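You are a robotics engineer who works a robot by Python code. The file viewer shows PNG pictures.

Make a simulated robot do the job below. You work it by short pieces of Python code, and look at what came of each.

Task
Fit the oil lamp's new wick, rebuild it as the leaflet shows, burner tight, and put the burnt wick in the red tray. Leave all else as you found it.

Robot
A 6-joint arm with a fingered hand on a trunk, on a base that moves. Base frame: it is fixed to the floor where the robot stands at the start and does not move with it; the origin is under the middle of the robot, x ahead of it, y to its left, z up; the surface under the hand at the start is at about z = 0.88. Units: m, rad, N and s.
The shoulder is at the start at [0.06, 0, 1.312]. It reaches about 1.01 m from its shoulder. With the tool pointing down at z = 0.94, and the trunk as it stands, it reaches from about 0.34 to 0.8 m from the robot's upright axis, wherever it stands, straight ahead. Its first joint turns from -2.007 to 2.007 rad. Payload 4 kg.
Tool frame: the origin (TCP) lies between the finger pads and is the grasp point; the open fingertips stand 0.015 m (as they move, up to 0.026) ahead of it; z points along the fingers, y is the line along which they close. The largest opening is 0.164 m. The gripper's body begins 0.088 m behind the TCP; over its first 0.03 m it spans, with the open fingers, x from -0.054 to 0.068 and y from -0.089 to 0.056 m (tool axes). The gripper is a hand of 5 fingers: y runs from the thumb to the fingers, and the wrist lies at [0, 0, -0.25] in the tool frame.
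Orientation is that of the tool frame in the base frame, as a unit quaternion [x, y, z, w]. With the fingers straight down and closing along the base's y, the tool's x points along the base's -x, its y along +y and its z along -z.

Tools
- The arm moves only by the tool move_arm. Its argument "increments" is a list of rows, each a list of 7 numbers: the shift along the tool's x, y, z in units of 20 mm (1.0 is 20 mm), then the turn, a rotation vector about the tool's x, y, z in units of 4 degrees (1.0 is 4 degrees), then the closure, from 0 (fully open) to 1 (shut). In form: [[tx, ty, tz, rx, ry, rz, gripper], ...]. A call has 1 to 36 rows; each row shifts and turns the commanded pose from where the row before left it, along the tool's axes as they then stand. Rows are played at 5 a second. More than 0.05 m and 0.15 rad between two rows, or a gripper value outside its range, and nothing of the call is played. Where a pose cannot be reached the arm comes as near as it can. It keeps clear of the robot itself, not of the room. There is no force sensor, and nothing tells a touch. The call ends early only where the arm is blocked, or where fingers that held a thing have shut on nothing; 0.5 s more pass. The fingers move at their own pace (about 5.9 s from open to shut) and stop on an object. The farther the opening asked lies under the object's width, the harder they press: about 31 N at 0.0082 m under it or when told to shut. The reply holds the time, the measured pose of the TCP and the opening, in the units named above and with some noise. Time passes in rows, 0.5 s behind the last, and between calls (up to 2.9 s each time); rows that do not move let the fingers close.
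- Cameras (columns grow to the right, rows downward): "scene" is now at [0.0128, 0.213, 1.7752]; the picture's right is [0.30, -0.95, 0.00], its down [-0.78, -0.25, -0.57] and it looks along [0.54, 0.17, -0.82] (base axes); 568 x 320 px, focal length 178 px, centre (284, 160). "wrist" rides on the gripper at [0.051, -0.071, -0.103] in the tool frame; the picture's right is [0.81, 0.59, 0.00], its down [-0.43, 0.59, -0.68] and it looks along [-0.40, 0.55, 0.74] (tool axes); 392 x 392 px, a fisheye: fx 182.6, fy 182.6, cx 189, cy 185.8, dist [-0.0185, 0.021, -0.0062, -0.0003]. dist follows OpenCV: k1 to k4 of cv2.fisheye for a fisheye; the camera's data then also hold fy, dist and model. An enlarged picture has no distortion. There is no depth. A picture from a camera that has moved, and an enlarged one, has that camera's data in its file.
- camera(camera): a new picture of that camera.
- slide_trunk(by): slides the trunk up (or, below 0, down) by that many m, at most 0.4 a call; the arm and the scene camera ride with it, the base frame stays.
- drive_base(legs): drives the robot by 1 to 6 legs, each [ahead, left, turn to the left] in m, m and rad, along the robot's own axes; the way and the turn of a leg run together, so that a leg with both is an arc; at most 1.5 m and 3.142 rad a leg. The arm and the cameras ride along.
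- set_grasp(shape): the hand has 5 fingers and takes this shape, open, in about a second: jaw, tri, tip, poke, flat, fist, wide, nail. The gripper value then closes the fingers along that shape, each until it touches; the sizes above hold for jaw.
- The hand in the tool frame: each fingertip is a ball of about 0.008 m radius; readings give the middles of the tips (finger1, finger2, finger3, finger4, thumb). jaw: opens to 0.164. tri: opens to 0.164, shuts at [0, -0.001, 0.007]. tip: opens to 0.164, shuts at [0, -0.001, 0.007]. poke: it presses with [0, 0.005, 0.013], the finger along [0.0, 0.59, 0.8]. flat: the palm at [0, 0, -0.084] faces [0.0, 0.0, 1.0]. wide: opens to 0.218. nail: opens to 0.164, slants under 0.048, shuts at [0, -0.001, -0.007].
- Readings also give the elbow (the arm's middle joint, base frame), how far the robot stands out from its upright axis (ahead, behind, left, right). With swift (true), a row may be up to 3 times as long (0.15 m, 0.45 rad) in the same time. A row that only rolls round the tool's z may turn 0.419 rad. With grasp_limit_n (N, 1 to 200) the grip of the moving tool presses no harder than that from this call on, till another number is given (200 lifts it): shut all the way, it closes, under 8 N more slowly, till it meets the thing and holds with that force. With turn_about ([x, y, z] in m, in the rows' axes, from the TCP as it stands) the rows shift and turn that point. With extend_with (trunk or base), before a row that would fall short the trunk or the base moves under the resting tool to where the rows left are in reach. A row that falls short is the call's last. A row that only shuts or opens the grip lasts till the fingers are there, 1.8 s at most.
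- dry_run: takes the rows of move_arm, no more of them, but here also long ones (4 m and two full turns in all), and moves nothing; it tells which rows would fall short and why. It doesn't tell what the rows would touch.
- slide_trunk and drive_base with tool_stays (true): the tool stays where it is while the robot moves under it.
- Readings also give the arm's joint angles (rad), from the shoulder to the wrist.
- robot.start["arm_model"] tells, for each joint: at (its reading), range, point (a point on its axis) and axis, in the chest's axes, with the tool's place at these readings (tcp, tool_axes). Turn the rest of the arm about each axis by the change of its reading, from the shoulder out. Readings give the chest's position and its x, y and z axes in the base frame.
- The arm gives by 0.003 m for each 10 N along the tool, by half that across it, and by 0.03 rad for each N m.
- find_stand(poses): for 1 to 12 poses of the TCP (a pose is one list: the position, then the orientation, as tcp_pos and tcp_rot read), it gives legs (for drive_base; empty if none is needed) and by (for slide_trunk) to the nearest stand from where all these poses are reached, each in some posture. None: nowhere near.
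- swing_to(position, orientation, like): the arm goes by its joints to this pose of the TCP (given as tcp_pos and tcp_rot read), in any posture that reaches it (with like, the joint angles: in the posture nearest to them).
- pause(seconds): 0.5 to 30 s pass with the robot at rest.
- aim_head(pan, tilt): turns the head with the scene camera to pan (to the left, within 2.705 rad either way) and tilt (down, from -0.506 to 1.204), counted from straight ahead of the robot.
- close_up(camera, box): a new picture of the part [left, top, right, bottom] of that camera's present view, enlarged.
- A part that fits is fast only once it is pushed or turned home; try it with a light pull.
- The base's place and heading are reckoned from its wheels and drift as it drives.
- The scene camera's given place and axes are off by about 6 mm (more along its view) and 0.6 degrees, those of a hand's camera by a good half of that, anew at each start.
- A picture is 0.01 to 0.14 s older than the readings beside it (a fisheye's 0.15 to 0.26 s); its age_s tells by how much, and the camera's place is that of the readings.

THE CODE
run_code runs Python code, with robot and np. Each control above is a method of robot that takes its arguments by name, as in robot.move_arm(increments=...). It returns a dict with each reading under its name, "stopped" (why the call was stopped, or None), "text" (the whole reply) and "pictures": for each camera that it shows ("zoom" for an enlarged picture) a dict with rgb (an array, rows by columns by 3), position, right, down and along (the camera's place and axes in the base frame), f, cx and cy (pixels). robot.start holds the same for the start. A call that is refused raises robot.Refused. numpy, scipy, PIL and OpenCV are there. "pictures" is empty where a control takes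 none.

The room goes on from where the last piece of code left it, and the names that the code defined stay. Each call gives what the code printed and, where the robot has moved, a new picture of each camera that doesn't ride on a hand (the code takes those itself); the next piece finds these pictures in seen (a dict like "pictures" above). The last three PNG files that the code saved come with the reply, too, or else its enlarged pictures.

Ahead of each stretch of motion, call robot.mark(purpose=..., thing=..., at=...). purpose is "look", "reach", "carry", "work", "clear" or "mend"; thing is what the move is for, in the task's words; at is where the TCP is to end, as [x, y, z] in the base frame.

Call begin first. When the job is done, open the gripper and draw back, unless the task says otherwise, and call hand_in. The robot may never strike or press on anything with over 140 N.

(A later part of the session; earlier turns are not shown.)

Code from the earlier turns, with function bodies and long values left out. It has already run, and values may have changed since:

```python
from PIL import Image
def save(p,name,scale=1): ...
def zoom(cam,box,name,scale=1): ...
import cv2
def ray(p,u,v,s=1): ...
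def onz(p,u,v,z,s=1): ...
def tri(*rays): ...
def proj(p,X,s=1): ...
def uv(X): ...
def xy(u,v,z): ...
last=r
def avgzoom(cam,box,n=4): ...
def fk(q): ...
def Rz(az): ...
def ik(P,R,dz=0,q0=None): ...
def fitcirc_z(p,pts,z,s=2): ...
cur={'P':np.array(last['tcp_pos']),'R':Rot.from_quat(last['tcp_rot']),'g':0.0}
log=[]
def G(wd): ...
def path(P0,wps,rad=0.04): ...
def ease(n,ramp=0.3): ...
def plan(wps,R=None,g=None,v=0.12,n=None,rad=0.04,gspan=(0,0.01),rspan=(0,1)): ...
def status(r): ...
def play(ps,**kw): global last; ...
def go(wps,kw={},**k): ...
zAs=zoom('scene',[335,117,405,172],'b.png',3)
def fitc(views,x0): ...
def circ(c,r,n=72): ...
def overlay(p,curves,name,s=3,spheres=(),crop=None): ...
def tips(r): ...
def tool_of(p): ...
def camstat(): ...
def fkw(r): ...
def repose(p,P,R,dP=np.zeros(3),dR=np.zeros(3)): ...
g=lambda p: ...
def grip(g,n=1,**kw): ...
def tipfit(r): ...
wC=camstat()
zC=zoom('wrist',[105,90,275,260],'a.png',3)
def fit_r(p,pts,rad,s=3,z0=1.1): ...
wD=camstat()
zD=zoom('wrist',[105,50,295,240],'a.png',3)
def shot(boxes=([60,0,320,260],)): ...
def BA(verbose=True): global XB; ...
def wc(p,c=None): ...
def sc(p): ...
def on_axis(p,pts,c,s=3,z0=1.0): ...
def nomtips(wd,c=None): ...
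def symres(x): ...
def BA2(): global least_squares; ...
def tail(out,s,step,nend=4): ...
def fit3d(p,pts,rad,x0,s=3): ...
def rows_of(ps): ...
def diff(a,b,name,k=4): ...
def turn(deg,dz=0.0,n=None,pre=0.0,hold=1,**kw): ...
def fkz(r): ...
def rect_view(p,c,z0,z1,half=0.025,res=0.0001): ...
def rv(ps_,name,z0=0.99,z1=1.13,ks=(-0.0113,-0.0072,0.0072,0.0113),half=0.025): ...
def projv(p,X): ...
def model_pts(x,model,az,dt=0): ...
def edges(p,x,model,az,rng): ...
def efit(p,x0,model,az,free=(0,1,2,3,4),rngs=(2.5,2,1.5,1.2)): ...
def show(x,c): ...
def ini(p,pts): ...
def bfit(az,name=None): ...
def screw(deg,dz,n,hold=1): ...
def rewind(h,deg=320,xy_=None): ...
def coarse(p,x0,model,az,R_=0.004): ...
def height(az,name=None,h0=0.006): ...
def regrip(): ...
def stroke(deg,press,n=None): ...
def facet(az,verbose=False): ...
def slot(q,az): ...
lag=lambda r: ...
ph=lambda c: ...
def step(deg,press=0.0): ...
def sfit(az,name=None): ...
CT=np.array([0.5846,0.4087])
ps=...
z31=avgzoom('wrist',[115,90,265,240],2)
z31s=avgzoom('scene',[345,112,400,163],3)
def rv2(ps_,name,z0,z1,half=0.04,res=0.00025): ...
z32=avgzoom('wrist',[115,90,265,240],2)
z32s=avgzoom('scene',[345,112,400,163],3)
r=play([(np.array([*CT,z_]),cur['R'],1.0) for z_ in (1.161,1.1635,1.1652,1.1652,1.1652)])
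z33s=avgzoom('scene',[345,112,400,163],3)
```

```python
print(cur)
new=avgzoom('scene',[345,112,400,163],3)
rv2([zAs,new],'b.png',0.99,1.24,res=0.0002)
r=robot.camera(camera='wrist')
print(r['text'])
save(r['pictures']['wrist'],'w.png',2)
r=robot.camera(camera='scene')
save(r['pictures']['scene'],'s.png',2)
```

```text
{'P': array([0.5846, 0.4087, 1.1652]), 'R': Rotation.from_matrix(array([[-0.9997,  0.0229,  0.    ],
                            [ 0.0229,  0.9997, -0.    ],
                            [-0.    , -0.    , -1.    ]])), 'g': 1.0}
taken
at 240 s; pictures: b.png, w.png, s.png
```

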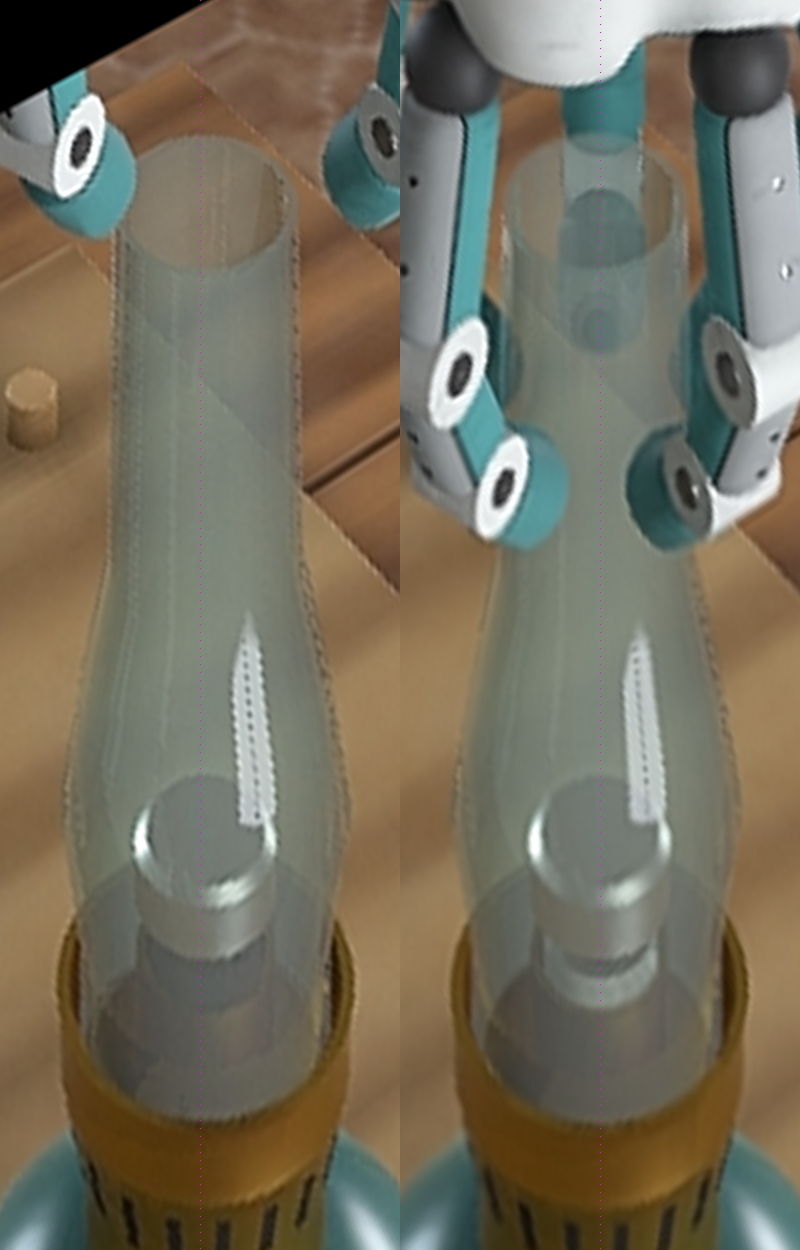

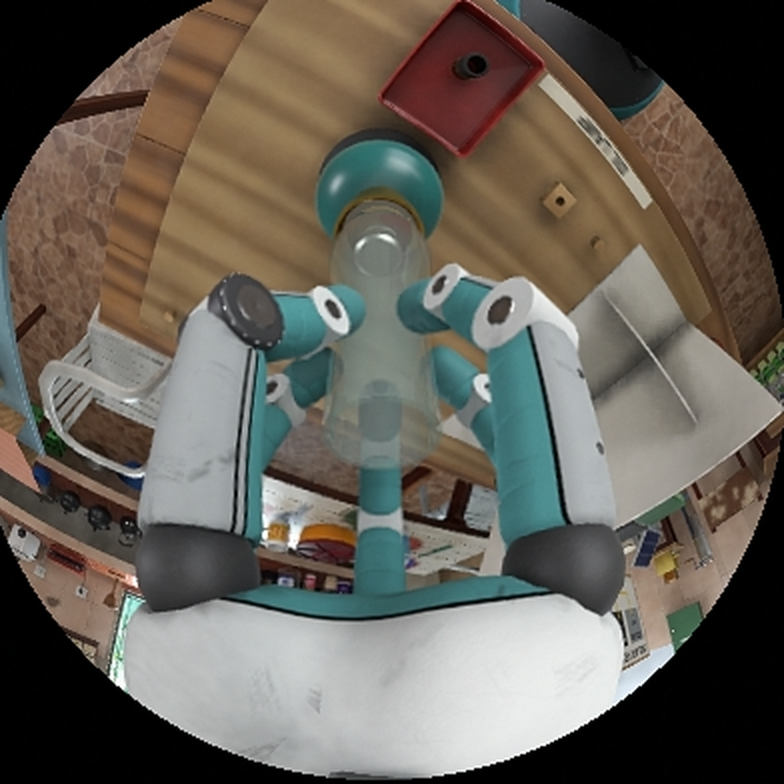

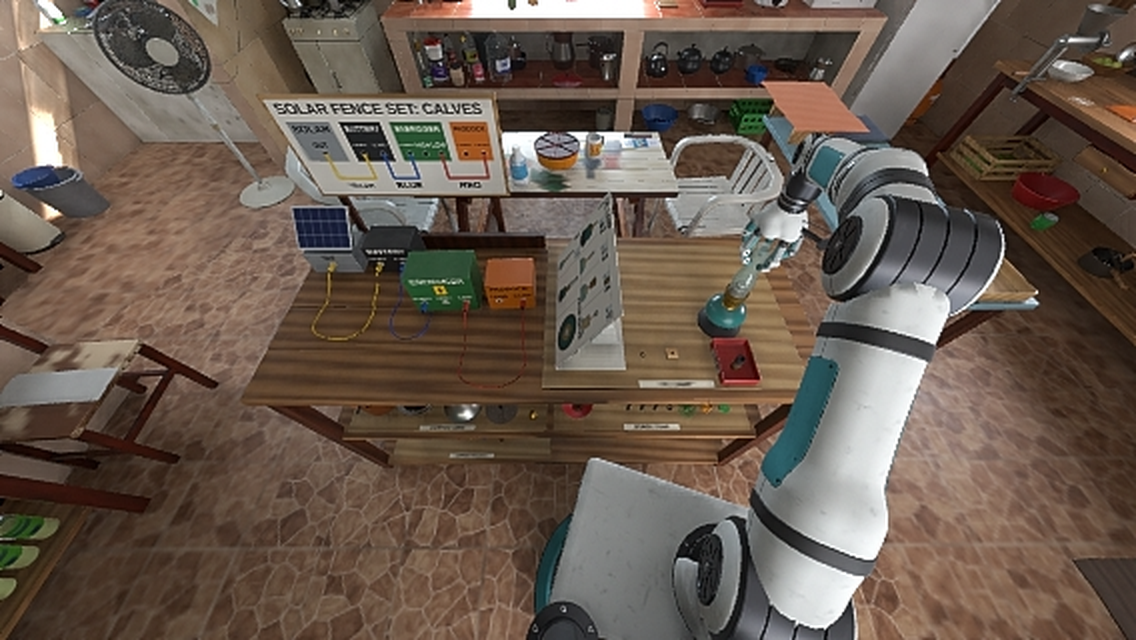

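```python
for c,r in log[-8:]:
    print(np.round(c['P'],4),round(c['g'],3),'meas',np.round(r['tcp_pos'],4),'dz',round((r['tcp_pos'][2]-c['P'][2])*1000,2),'open',r.get('opening'),r.get('stopped'))
print(last.keys())
camstat()
```

```text
[0.5848 0.4086 1.0685] 0.72 meas [0.5865 0.4118 1.0714] dz 2.9 open None None
[0.574  0.5815 1.095 ] 0.646 meas [0.5743 0.5854 1.0973] dz 2.3 open None None
[0.5737 0.581  1.028 ] 0.707 meas [0.5752 0.5829 1.0303] dz 2.3 open None None
[0.5737 0.581  1.028 ] 1.0 meas [0.5752 0.5829 1.0301] dz 2.1 open None None
[0.5845 0.408  1.218 ] 1.0 meas [0.5864 0.4114 1.22  ] dz 2.0 open None None
[0.5846 0.4087 1.164 ] 1.0 meas [0.5861 0.4102 1.1668] dz 2.8 open None None
[0.5846 0.4087 1.1585] 1.0 meas [0.5865 0.4094 1.1647] dz 6.2 open None None
[0.5846 0.4087 1.1652] 1.0 meas [0.5836 0.4117 1.1651] dz -0.1 open None None
dict_keys(['stopped', 'text', 'time', 'tcp_pos', 'tcp_rot', 'grip_width', 'shape', 'fingertips', 'joint angles', 'elbow', "joints allow a turn about the tool's z of", 'trunk travel left (down, up)', 'robot x, y, heading', 'stands out', 'chest position', 'chest axes', 'head pan, tilt', 'pictures'])
cam-tcp [0.5852 0.4112 1.1675] err mm [0.6 2.5 2.3] rot [-0.1  -0.05  0.18]
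at 240 s; pictures: none, as the robot has not moved
```

```python
def camavg(n=8):
    Ps=[]
    for _ in range(n):
        p=robot.camera(camera='wrist')['pictures']['wrist'];P,R=tool_of(p);Ps.append(P)
    Ps=np.array(Ps);print('err mm',((Ps.mean(0)-cur['P'])*1000).round(2),'sd',(Ps.std(0)*1000).round(2));return Ps
_=camavg()
for c,r in log[-8:]:
    print(np.round(c['P'],4),np.round(r['joint angles'],4),r['grip_width'],r['chest position'])
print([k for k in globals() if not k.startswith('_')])
```

```text
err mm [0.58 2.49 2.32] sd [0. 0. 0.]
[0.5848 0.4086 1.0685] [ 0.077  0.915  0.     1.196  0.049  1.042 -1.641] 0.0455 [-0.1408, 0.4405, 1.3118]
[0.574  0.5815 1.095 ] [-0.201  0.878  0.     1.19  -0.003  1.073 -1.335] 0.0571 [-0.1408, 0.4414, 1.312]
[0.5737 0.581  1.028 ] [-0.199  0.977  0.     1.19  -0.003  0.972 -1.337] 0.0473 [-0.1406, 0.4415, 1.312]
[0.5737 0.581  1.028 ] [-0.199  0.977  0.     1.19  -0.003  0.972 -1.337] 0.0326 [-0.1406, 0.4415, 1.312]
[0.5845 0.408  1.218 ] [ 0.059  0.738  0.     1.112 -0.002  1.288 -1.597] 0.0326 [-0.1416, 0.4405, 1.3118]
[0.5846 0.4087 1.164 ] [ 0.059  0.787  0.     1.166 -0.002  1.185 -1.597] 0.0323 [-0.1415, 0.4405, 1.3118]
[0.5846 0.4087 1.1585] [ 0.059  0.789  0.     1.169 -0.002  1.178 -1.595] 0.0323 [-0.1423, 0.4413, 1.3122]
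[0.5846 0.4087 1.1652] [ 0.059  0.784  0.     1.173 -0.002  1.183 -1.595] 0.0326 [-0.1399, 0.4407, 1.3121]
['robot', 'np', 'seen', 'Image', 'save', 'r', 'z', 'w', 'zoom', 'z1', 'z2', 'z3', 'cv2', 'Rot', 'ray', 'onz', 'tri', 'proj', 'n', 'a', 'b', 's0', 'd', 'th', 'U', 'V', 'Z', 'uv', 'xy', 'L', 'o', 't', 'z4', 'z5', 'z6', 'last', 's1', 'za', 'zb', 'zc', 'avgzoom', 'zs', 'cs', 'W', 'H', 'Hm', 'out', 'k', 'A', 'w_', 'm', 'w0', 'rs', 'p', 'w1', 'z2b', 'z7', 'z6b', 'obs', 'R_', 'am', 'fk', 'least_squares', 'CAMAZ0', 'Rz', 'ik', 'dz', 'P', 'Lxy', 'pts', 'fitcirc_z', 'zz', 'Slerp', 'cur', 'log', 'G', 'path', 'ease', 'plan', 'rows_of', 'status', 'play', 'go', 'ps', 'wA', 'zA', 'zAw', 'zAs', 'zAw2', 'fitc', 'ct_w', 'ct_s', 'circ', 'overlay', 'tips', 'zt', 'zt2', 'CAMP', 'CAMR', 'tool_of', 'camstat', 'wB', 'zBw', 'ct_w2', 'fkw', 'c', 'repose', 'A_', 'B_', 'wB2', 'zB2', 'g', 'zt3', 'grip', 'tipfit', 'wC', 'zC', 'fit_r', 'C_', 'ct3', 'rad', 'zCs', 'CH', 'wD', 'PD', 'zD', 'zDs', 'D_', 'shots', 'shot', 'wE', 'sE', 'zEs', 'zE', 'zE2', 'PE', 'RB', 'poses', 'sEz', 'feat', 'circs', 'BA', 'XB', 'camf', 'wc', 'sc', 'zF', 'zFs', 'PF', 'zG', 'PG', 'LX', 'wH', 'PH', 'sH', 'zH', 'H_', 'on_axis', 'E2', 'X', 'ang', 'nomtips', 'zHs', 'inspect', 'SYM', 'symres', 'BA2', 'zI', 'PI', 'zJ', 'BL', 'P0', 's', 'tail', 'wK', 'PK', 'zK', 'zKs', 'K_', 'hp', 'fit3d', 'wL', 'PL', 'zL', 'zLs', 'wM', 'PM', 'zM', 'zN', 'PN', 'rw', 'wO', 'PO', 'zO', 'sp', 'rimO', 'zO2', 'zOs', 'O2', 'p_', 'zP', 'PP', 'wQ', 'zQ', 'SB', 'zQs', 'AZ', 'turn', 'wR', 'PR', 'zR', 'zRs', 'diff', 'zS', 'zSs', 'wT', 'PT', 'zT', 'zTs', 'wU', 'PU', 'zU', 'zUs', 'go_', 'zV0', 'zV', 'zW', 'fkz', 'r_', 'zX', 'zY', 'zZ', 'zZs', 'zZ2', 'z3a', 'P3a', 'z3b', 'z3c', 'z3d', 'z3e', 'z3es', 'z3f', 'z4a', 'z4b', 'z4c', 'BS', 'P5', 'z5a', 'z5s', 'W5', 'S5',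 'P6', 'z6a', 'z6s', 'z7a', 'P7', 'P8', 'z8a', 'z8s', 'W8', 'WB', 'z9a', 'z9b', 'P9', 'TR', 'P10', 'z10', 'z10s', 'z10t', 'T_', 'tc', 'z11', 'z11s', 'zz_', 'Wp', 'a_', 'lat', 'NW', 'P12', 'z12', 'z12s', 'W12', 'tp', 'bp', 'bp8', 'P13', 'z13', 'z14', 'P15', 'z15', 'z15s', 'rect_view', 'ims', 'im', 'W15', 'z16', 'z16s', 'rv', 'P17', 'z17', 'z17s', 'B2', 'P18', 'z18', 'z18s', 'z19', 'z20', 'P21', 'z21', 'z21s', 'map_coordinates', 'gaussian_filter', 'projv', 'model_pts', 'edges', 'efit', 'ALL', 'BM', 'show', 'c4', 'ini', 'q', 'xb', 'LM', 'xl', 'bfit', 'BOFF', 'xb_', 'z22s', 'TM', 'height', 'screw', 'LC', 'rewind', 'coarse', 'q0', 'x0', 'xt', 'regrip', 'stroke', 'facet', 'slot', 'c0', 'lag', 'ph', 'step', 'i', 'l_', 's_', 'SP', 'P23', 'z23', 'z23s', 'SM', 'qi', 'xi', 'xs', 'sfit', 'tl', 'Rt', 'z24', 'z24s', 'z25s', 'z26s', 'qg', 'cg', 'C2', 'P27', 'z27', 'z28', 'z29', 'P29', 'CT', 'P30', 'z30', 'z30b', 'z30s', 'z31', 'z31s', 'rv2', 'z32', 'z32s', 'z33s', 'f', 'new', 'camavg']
at 240 s; pictures: none, as the robot has not moved
```

```python
for c,r in log[-8:]:
    try:
        print(np.round(c['P'],4), fkz(r))
    except Exception as e: print(e)
```

```text
[0.5848 0.4086 1.0685] [0.5847 0.4073 1.0707]
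[0.574  0.5815 1.095 ] [0.5731 0.5819 1.098 ]
[0.5737 0.581  1.028 ] [0.5742 0.5809 1.0315]
[0.5737 0.581  1.028 ] [0.5742 0.5809 1.0315]
[0.5845 0.408  1.218 ] [0.5832 0.408  1.2216]
[0.5846 0.4087 1.164 ] [0.5846 0.408  1.1675]
[0.5846 0.4087 1.1585] [0.5843 0.4088 1.1659]
[0.5846 0.4087 1.1652] [0.5846 0.4084 1.1672]
at 240 s; pictures: none, as the robot has not moved
```

```python
robot.mark(purpose='work',thing='chimney (light pull to check the fit)',at=[CT[0],CT[1],1.1675])
r=play([(np.array([CT[0],CT[1],z_]),cur['R'],1.0) for z_ in (1.1664,1.1675)])
print(fkz(r))
z34s=avgzoom('scene',[345,112,400,163],3)
rv2([zAs,new,z34s],'b.png',0.99,1.24,res=0.0002)
```

```text
t 240.8 stopped None tcp [0.5867 0.4112 1.1699] err mm [2.1 2.5 2.4] rot err deg [-0.11  0.    0.28] w 0.0326 q [0.059, 0.784, 0.0, 1.162, -0.002, 1.192, -1.595] trunk [-0.84, 0.15]
[0.5864 0.4081 1.1714]
at 241 s; pictures: scene, b.png
```

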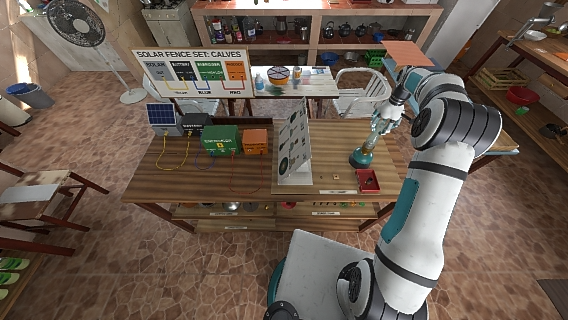

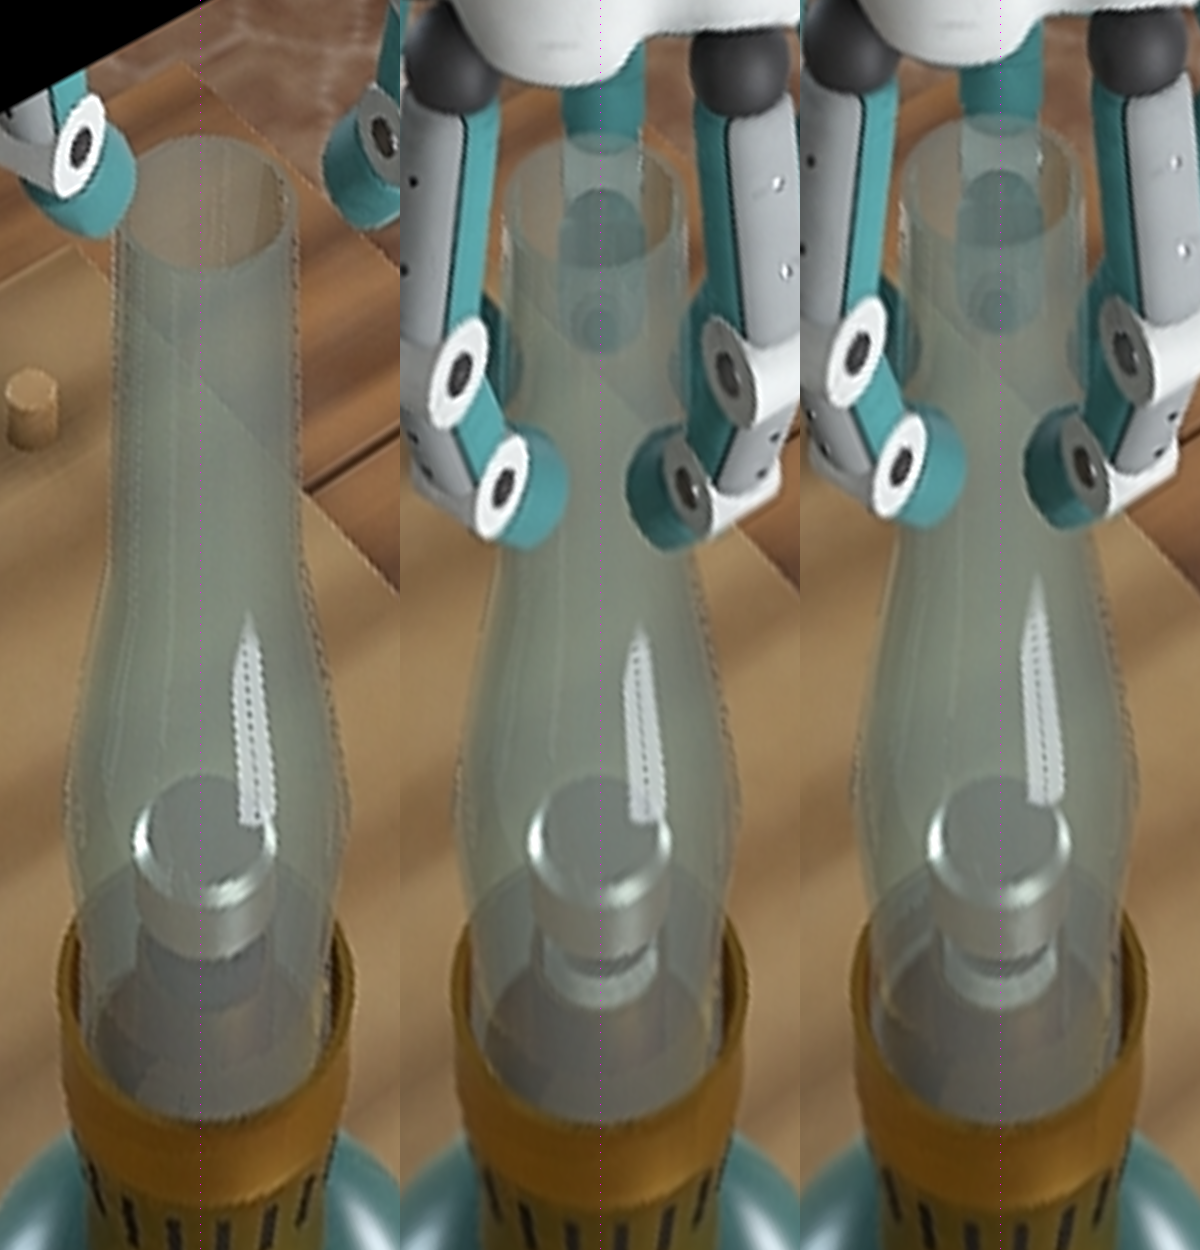

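```python
robot.mark(purpose='mend',thing='chimney (lift clear and press home again)',at=[CT[0],CT[1],1.158])
zs_=[1.172,1.179,1.185,1.188,1.188,1.185,1.179,1.173,1.168,1.1645,1.162,1.160,1.158,1.158]
r=play([(np.array([CT[0],CT[1],z_]),cur['R'],1.0) for z_ in zs_])
print(fkz(r))
z35s=avgzoom('scene',[345,112,400,163],3)
rv2([zAs,z32s,z35s],'b.png',0.99,1.24,res=0.0002)
```

```text
t 243.7 stopped None tcp [0.5855 0.4113 1.1642] err mm [0.9 2.6 6.2] rot err deg [-0.23 -0.23  0.28] w 0.0324 q [0.059, 0.789, 0.0, 1.171, -0.002, 1.176, -1.597] trunk [-0.84, 0.15]
[0.5845 0.4075 1.1641]
at 244 s; pictures: scene, b.png
```

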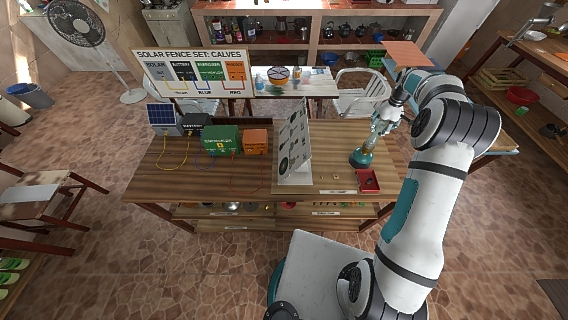

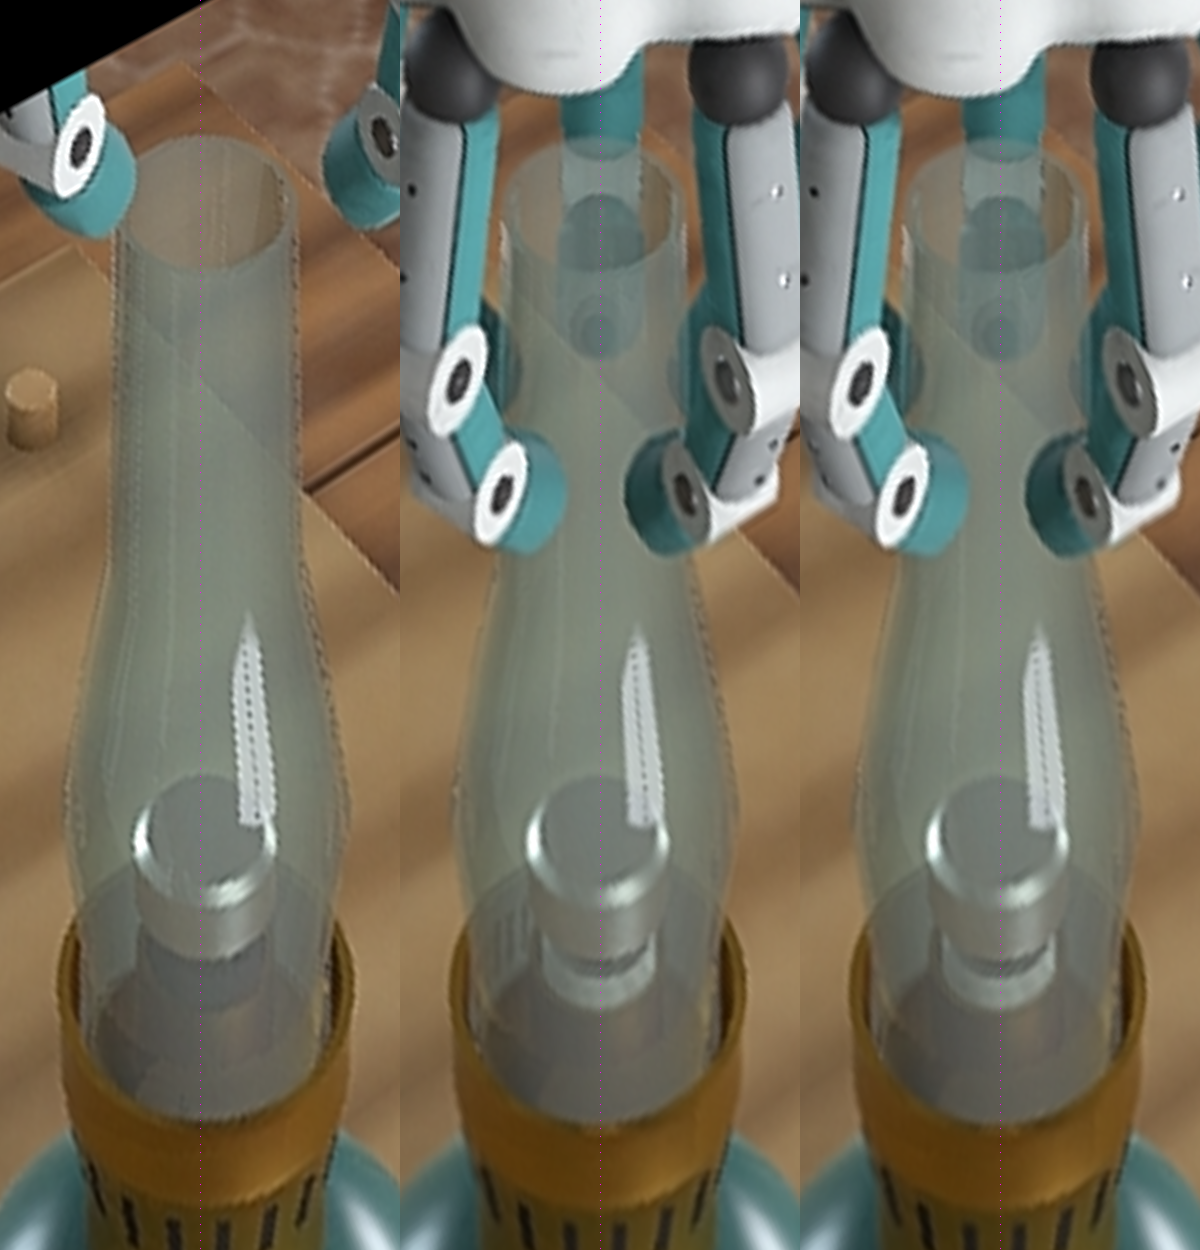

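```python
robot.mark(purpose='work',thing='chimney (light pull to check the fit)',at=[CT[0],CT[1],1.1648])
r=play([(np.array([CT[0],CT[1],z_]),cur['R'],1.0) for z_ in (1.161,1.1635,1.1648)])
print(fkz(r))
z36s=avgzoom('scene',[345,112,400,163],3)
rv2([z35s,new,z36s,z34s],'b.png',0.99,1.24,res=0.0002,half=0.033)
def hl(p_):
    im,lat=rect_view(sc(p_),[0.5858,0.4096],0.99,1.24,half=0.04,res=0.0002)
    g_=im.astype(float).mean(2)
    prof=g_[780:850,238:250].mean(1); d=np.diff(prof); i=np.argmin(d); w_=np.clip(-d[i-3:i+4],0,None)
    return 780+(np.arange(i-3,i+4)*w_).sum()/w_.sum()
print({k:round(hl(v),1) for k,v in dict(orig=zAs,press1=z32s,pull1=new,freed=z34s,press2=z35s,pull2=z36s).items()})
```

```text
t 244.5 stopped None tcp [0.5862 0.4114 1.1672] err mm [1.6 2.7 2.4] rot err deg [-0.23  0.    0.16] w 0.0324 q [0.059, 0.787, 0.0, 1.168, -0.002, 1.185, -1.595] trunk [-0.84, 0.15]
[0.5851 0.4092 1.1666]
{'orig': np.float64(823.1), 'press1': np.float64(826.0), 'pull1': np.float64(821.8), 'freed': np.float64(804.0), 'press2': np.float64(828.1), 'pull2': np.float64(819.8)}
at 245 s; pictures: scene, b.png
```

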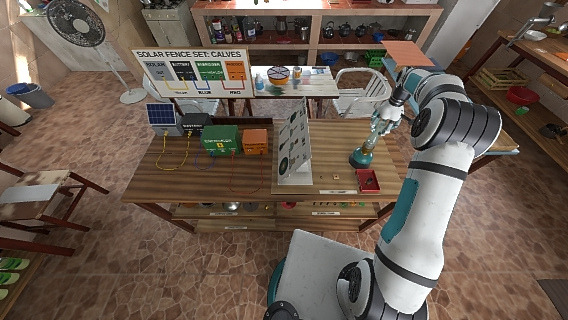

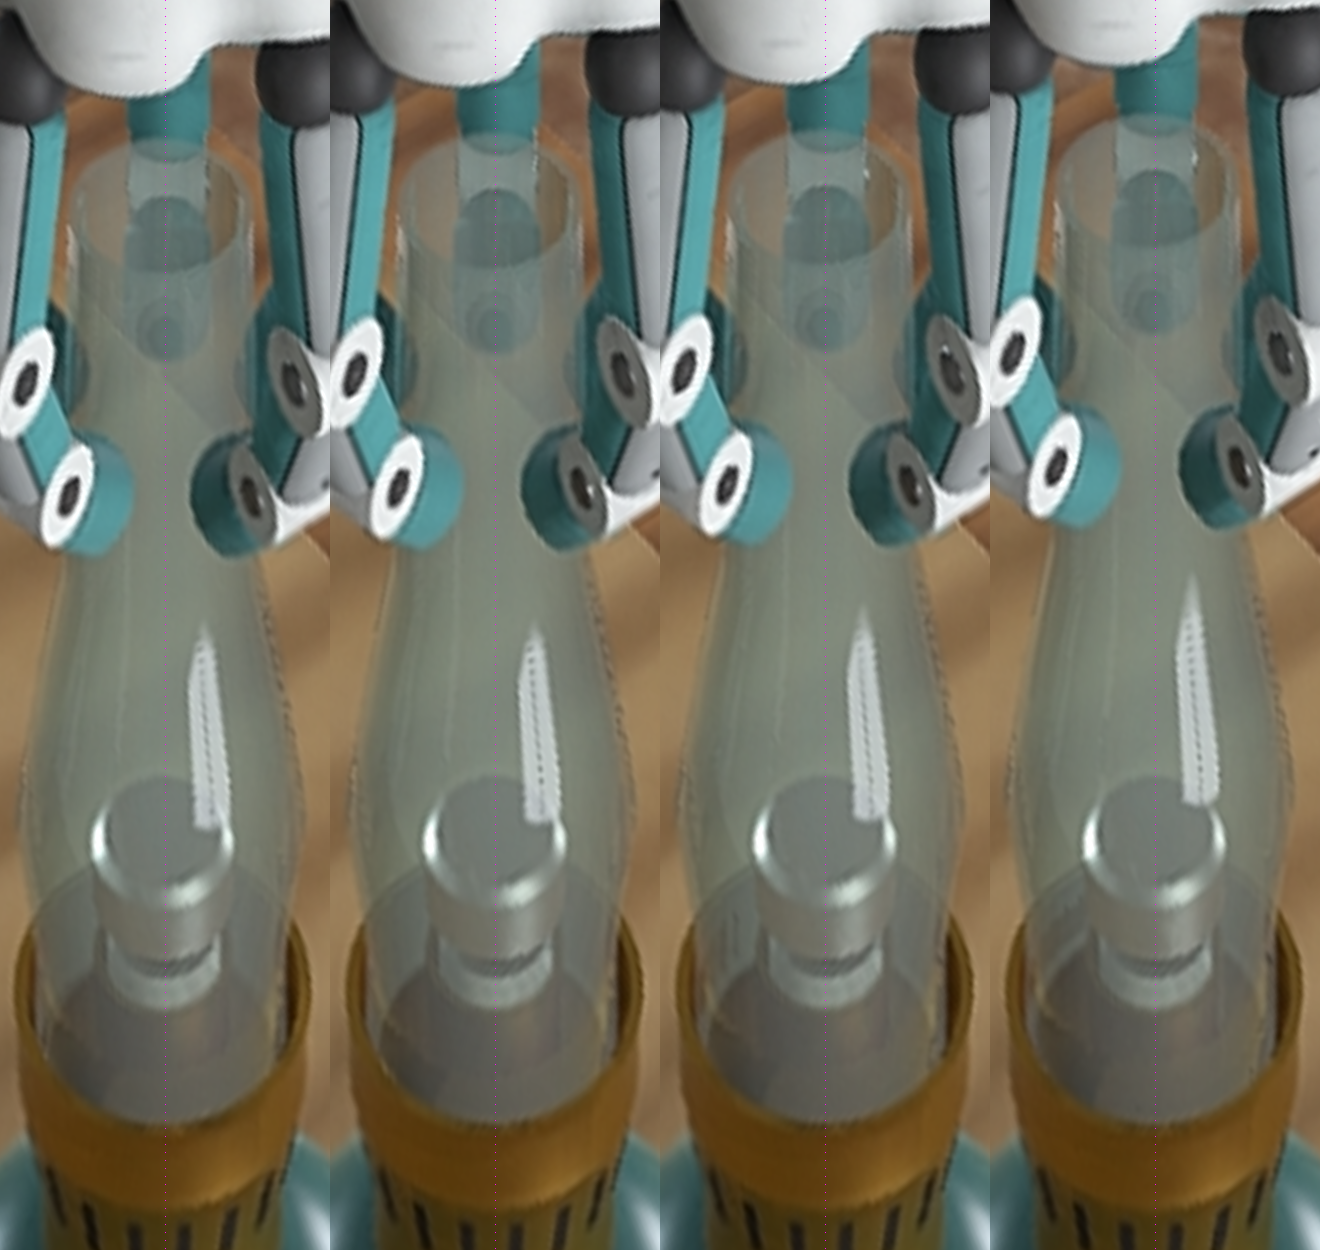

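```python
def RV(p_,z0=0.93,z1=1.26,half=0.07): 
    q_=dict(p_)
    for k in ('position','right','down','along'): q_[k]=z36s[k]
    return rect_view(sc(q_),[0.5858,0.4096],z0,z1,half=half,res=0.0002)[0]
S=dict(arr=z31s,press1=z32s,pull1=z33s,pull1b=new,freed=z34s,press2=z35s,pull2=z36s)
for k,v in S.items(): print(k,v['rgb'].shape,v['f'],v['cx'],v['cy'],np.round(v['position'],4),np.round(v['along'],4))
I={k:RV(v) for k,v in S.items()}
Image.fromarray(np.hstack([I['arr'],I['pull2']])).save('a.png')
Image.fromarray(np.hstack([cv2.resize(zC['rgb'],(700,700)),cv2.resize(zD['rgb'],(700,700))])).save('c.png')
Image.fromarray(np.hstack([cv2.resize(wC['rgb'],(784,784)),cv2.resize(wD['rgb'],(784,784))])).save('d.png')
```

```text
arr (320, 568, 3) 1118.8 -271.3 301.2 [-0.1305  0.6495  1.7756] [ 0.5391  0.1811 -0.8225]
press1 (320, 568, 3) 1118.8 -271.3 301.2 [-0.1316  0.6494  1.7757] [ 0.5397  0.1812 -0.8222]
pull1 (320, 568, 3) 1118.8 -271.3 301.2 [-0.1306  0.6496  1.7756] [ 0.5392  0.1811 -0.8225]
pull1b (320, 568, 3) 1118.8 -271.3 301.2 [-0.1306  0.6496  1.7756] [ 0.5392  0.1811 -0.8225]
freed (320, 568, 3) 1118.8 -271.3 301.2 [-0.1306  0.6495  1.7756] [ 0.5392  0.1811 -0.8225]
press2 (320, 568, 3) 1118.8 -271.3 301.2 [-0.1318  0.6494  1.7758] [ 0.5397  0.1811 -0.8221]
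pull2 (320, 568, 3) 1118.8 -271.3 301.2 [-0.1305  0.6496  1.7755] [ 0.5391  0.1811 -0.8225]
at 245 s; pictures: a.png, c.png, d.png
```

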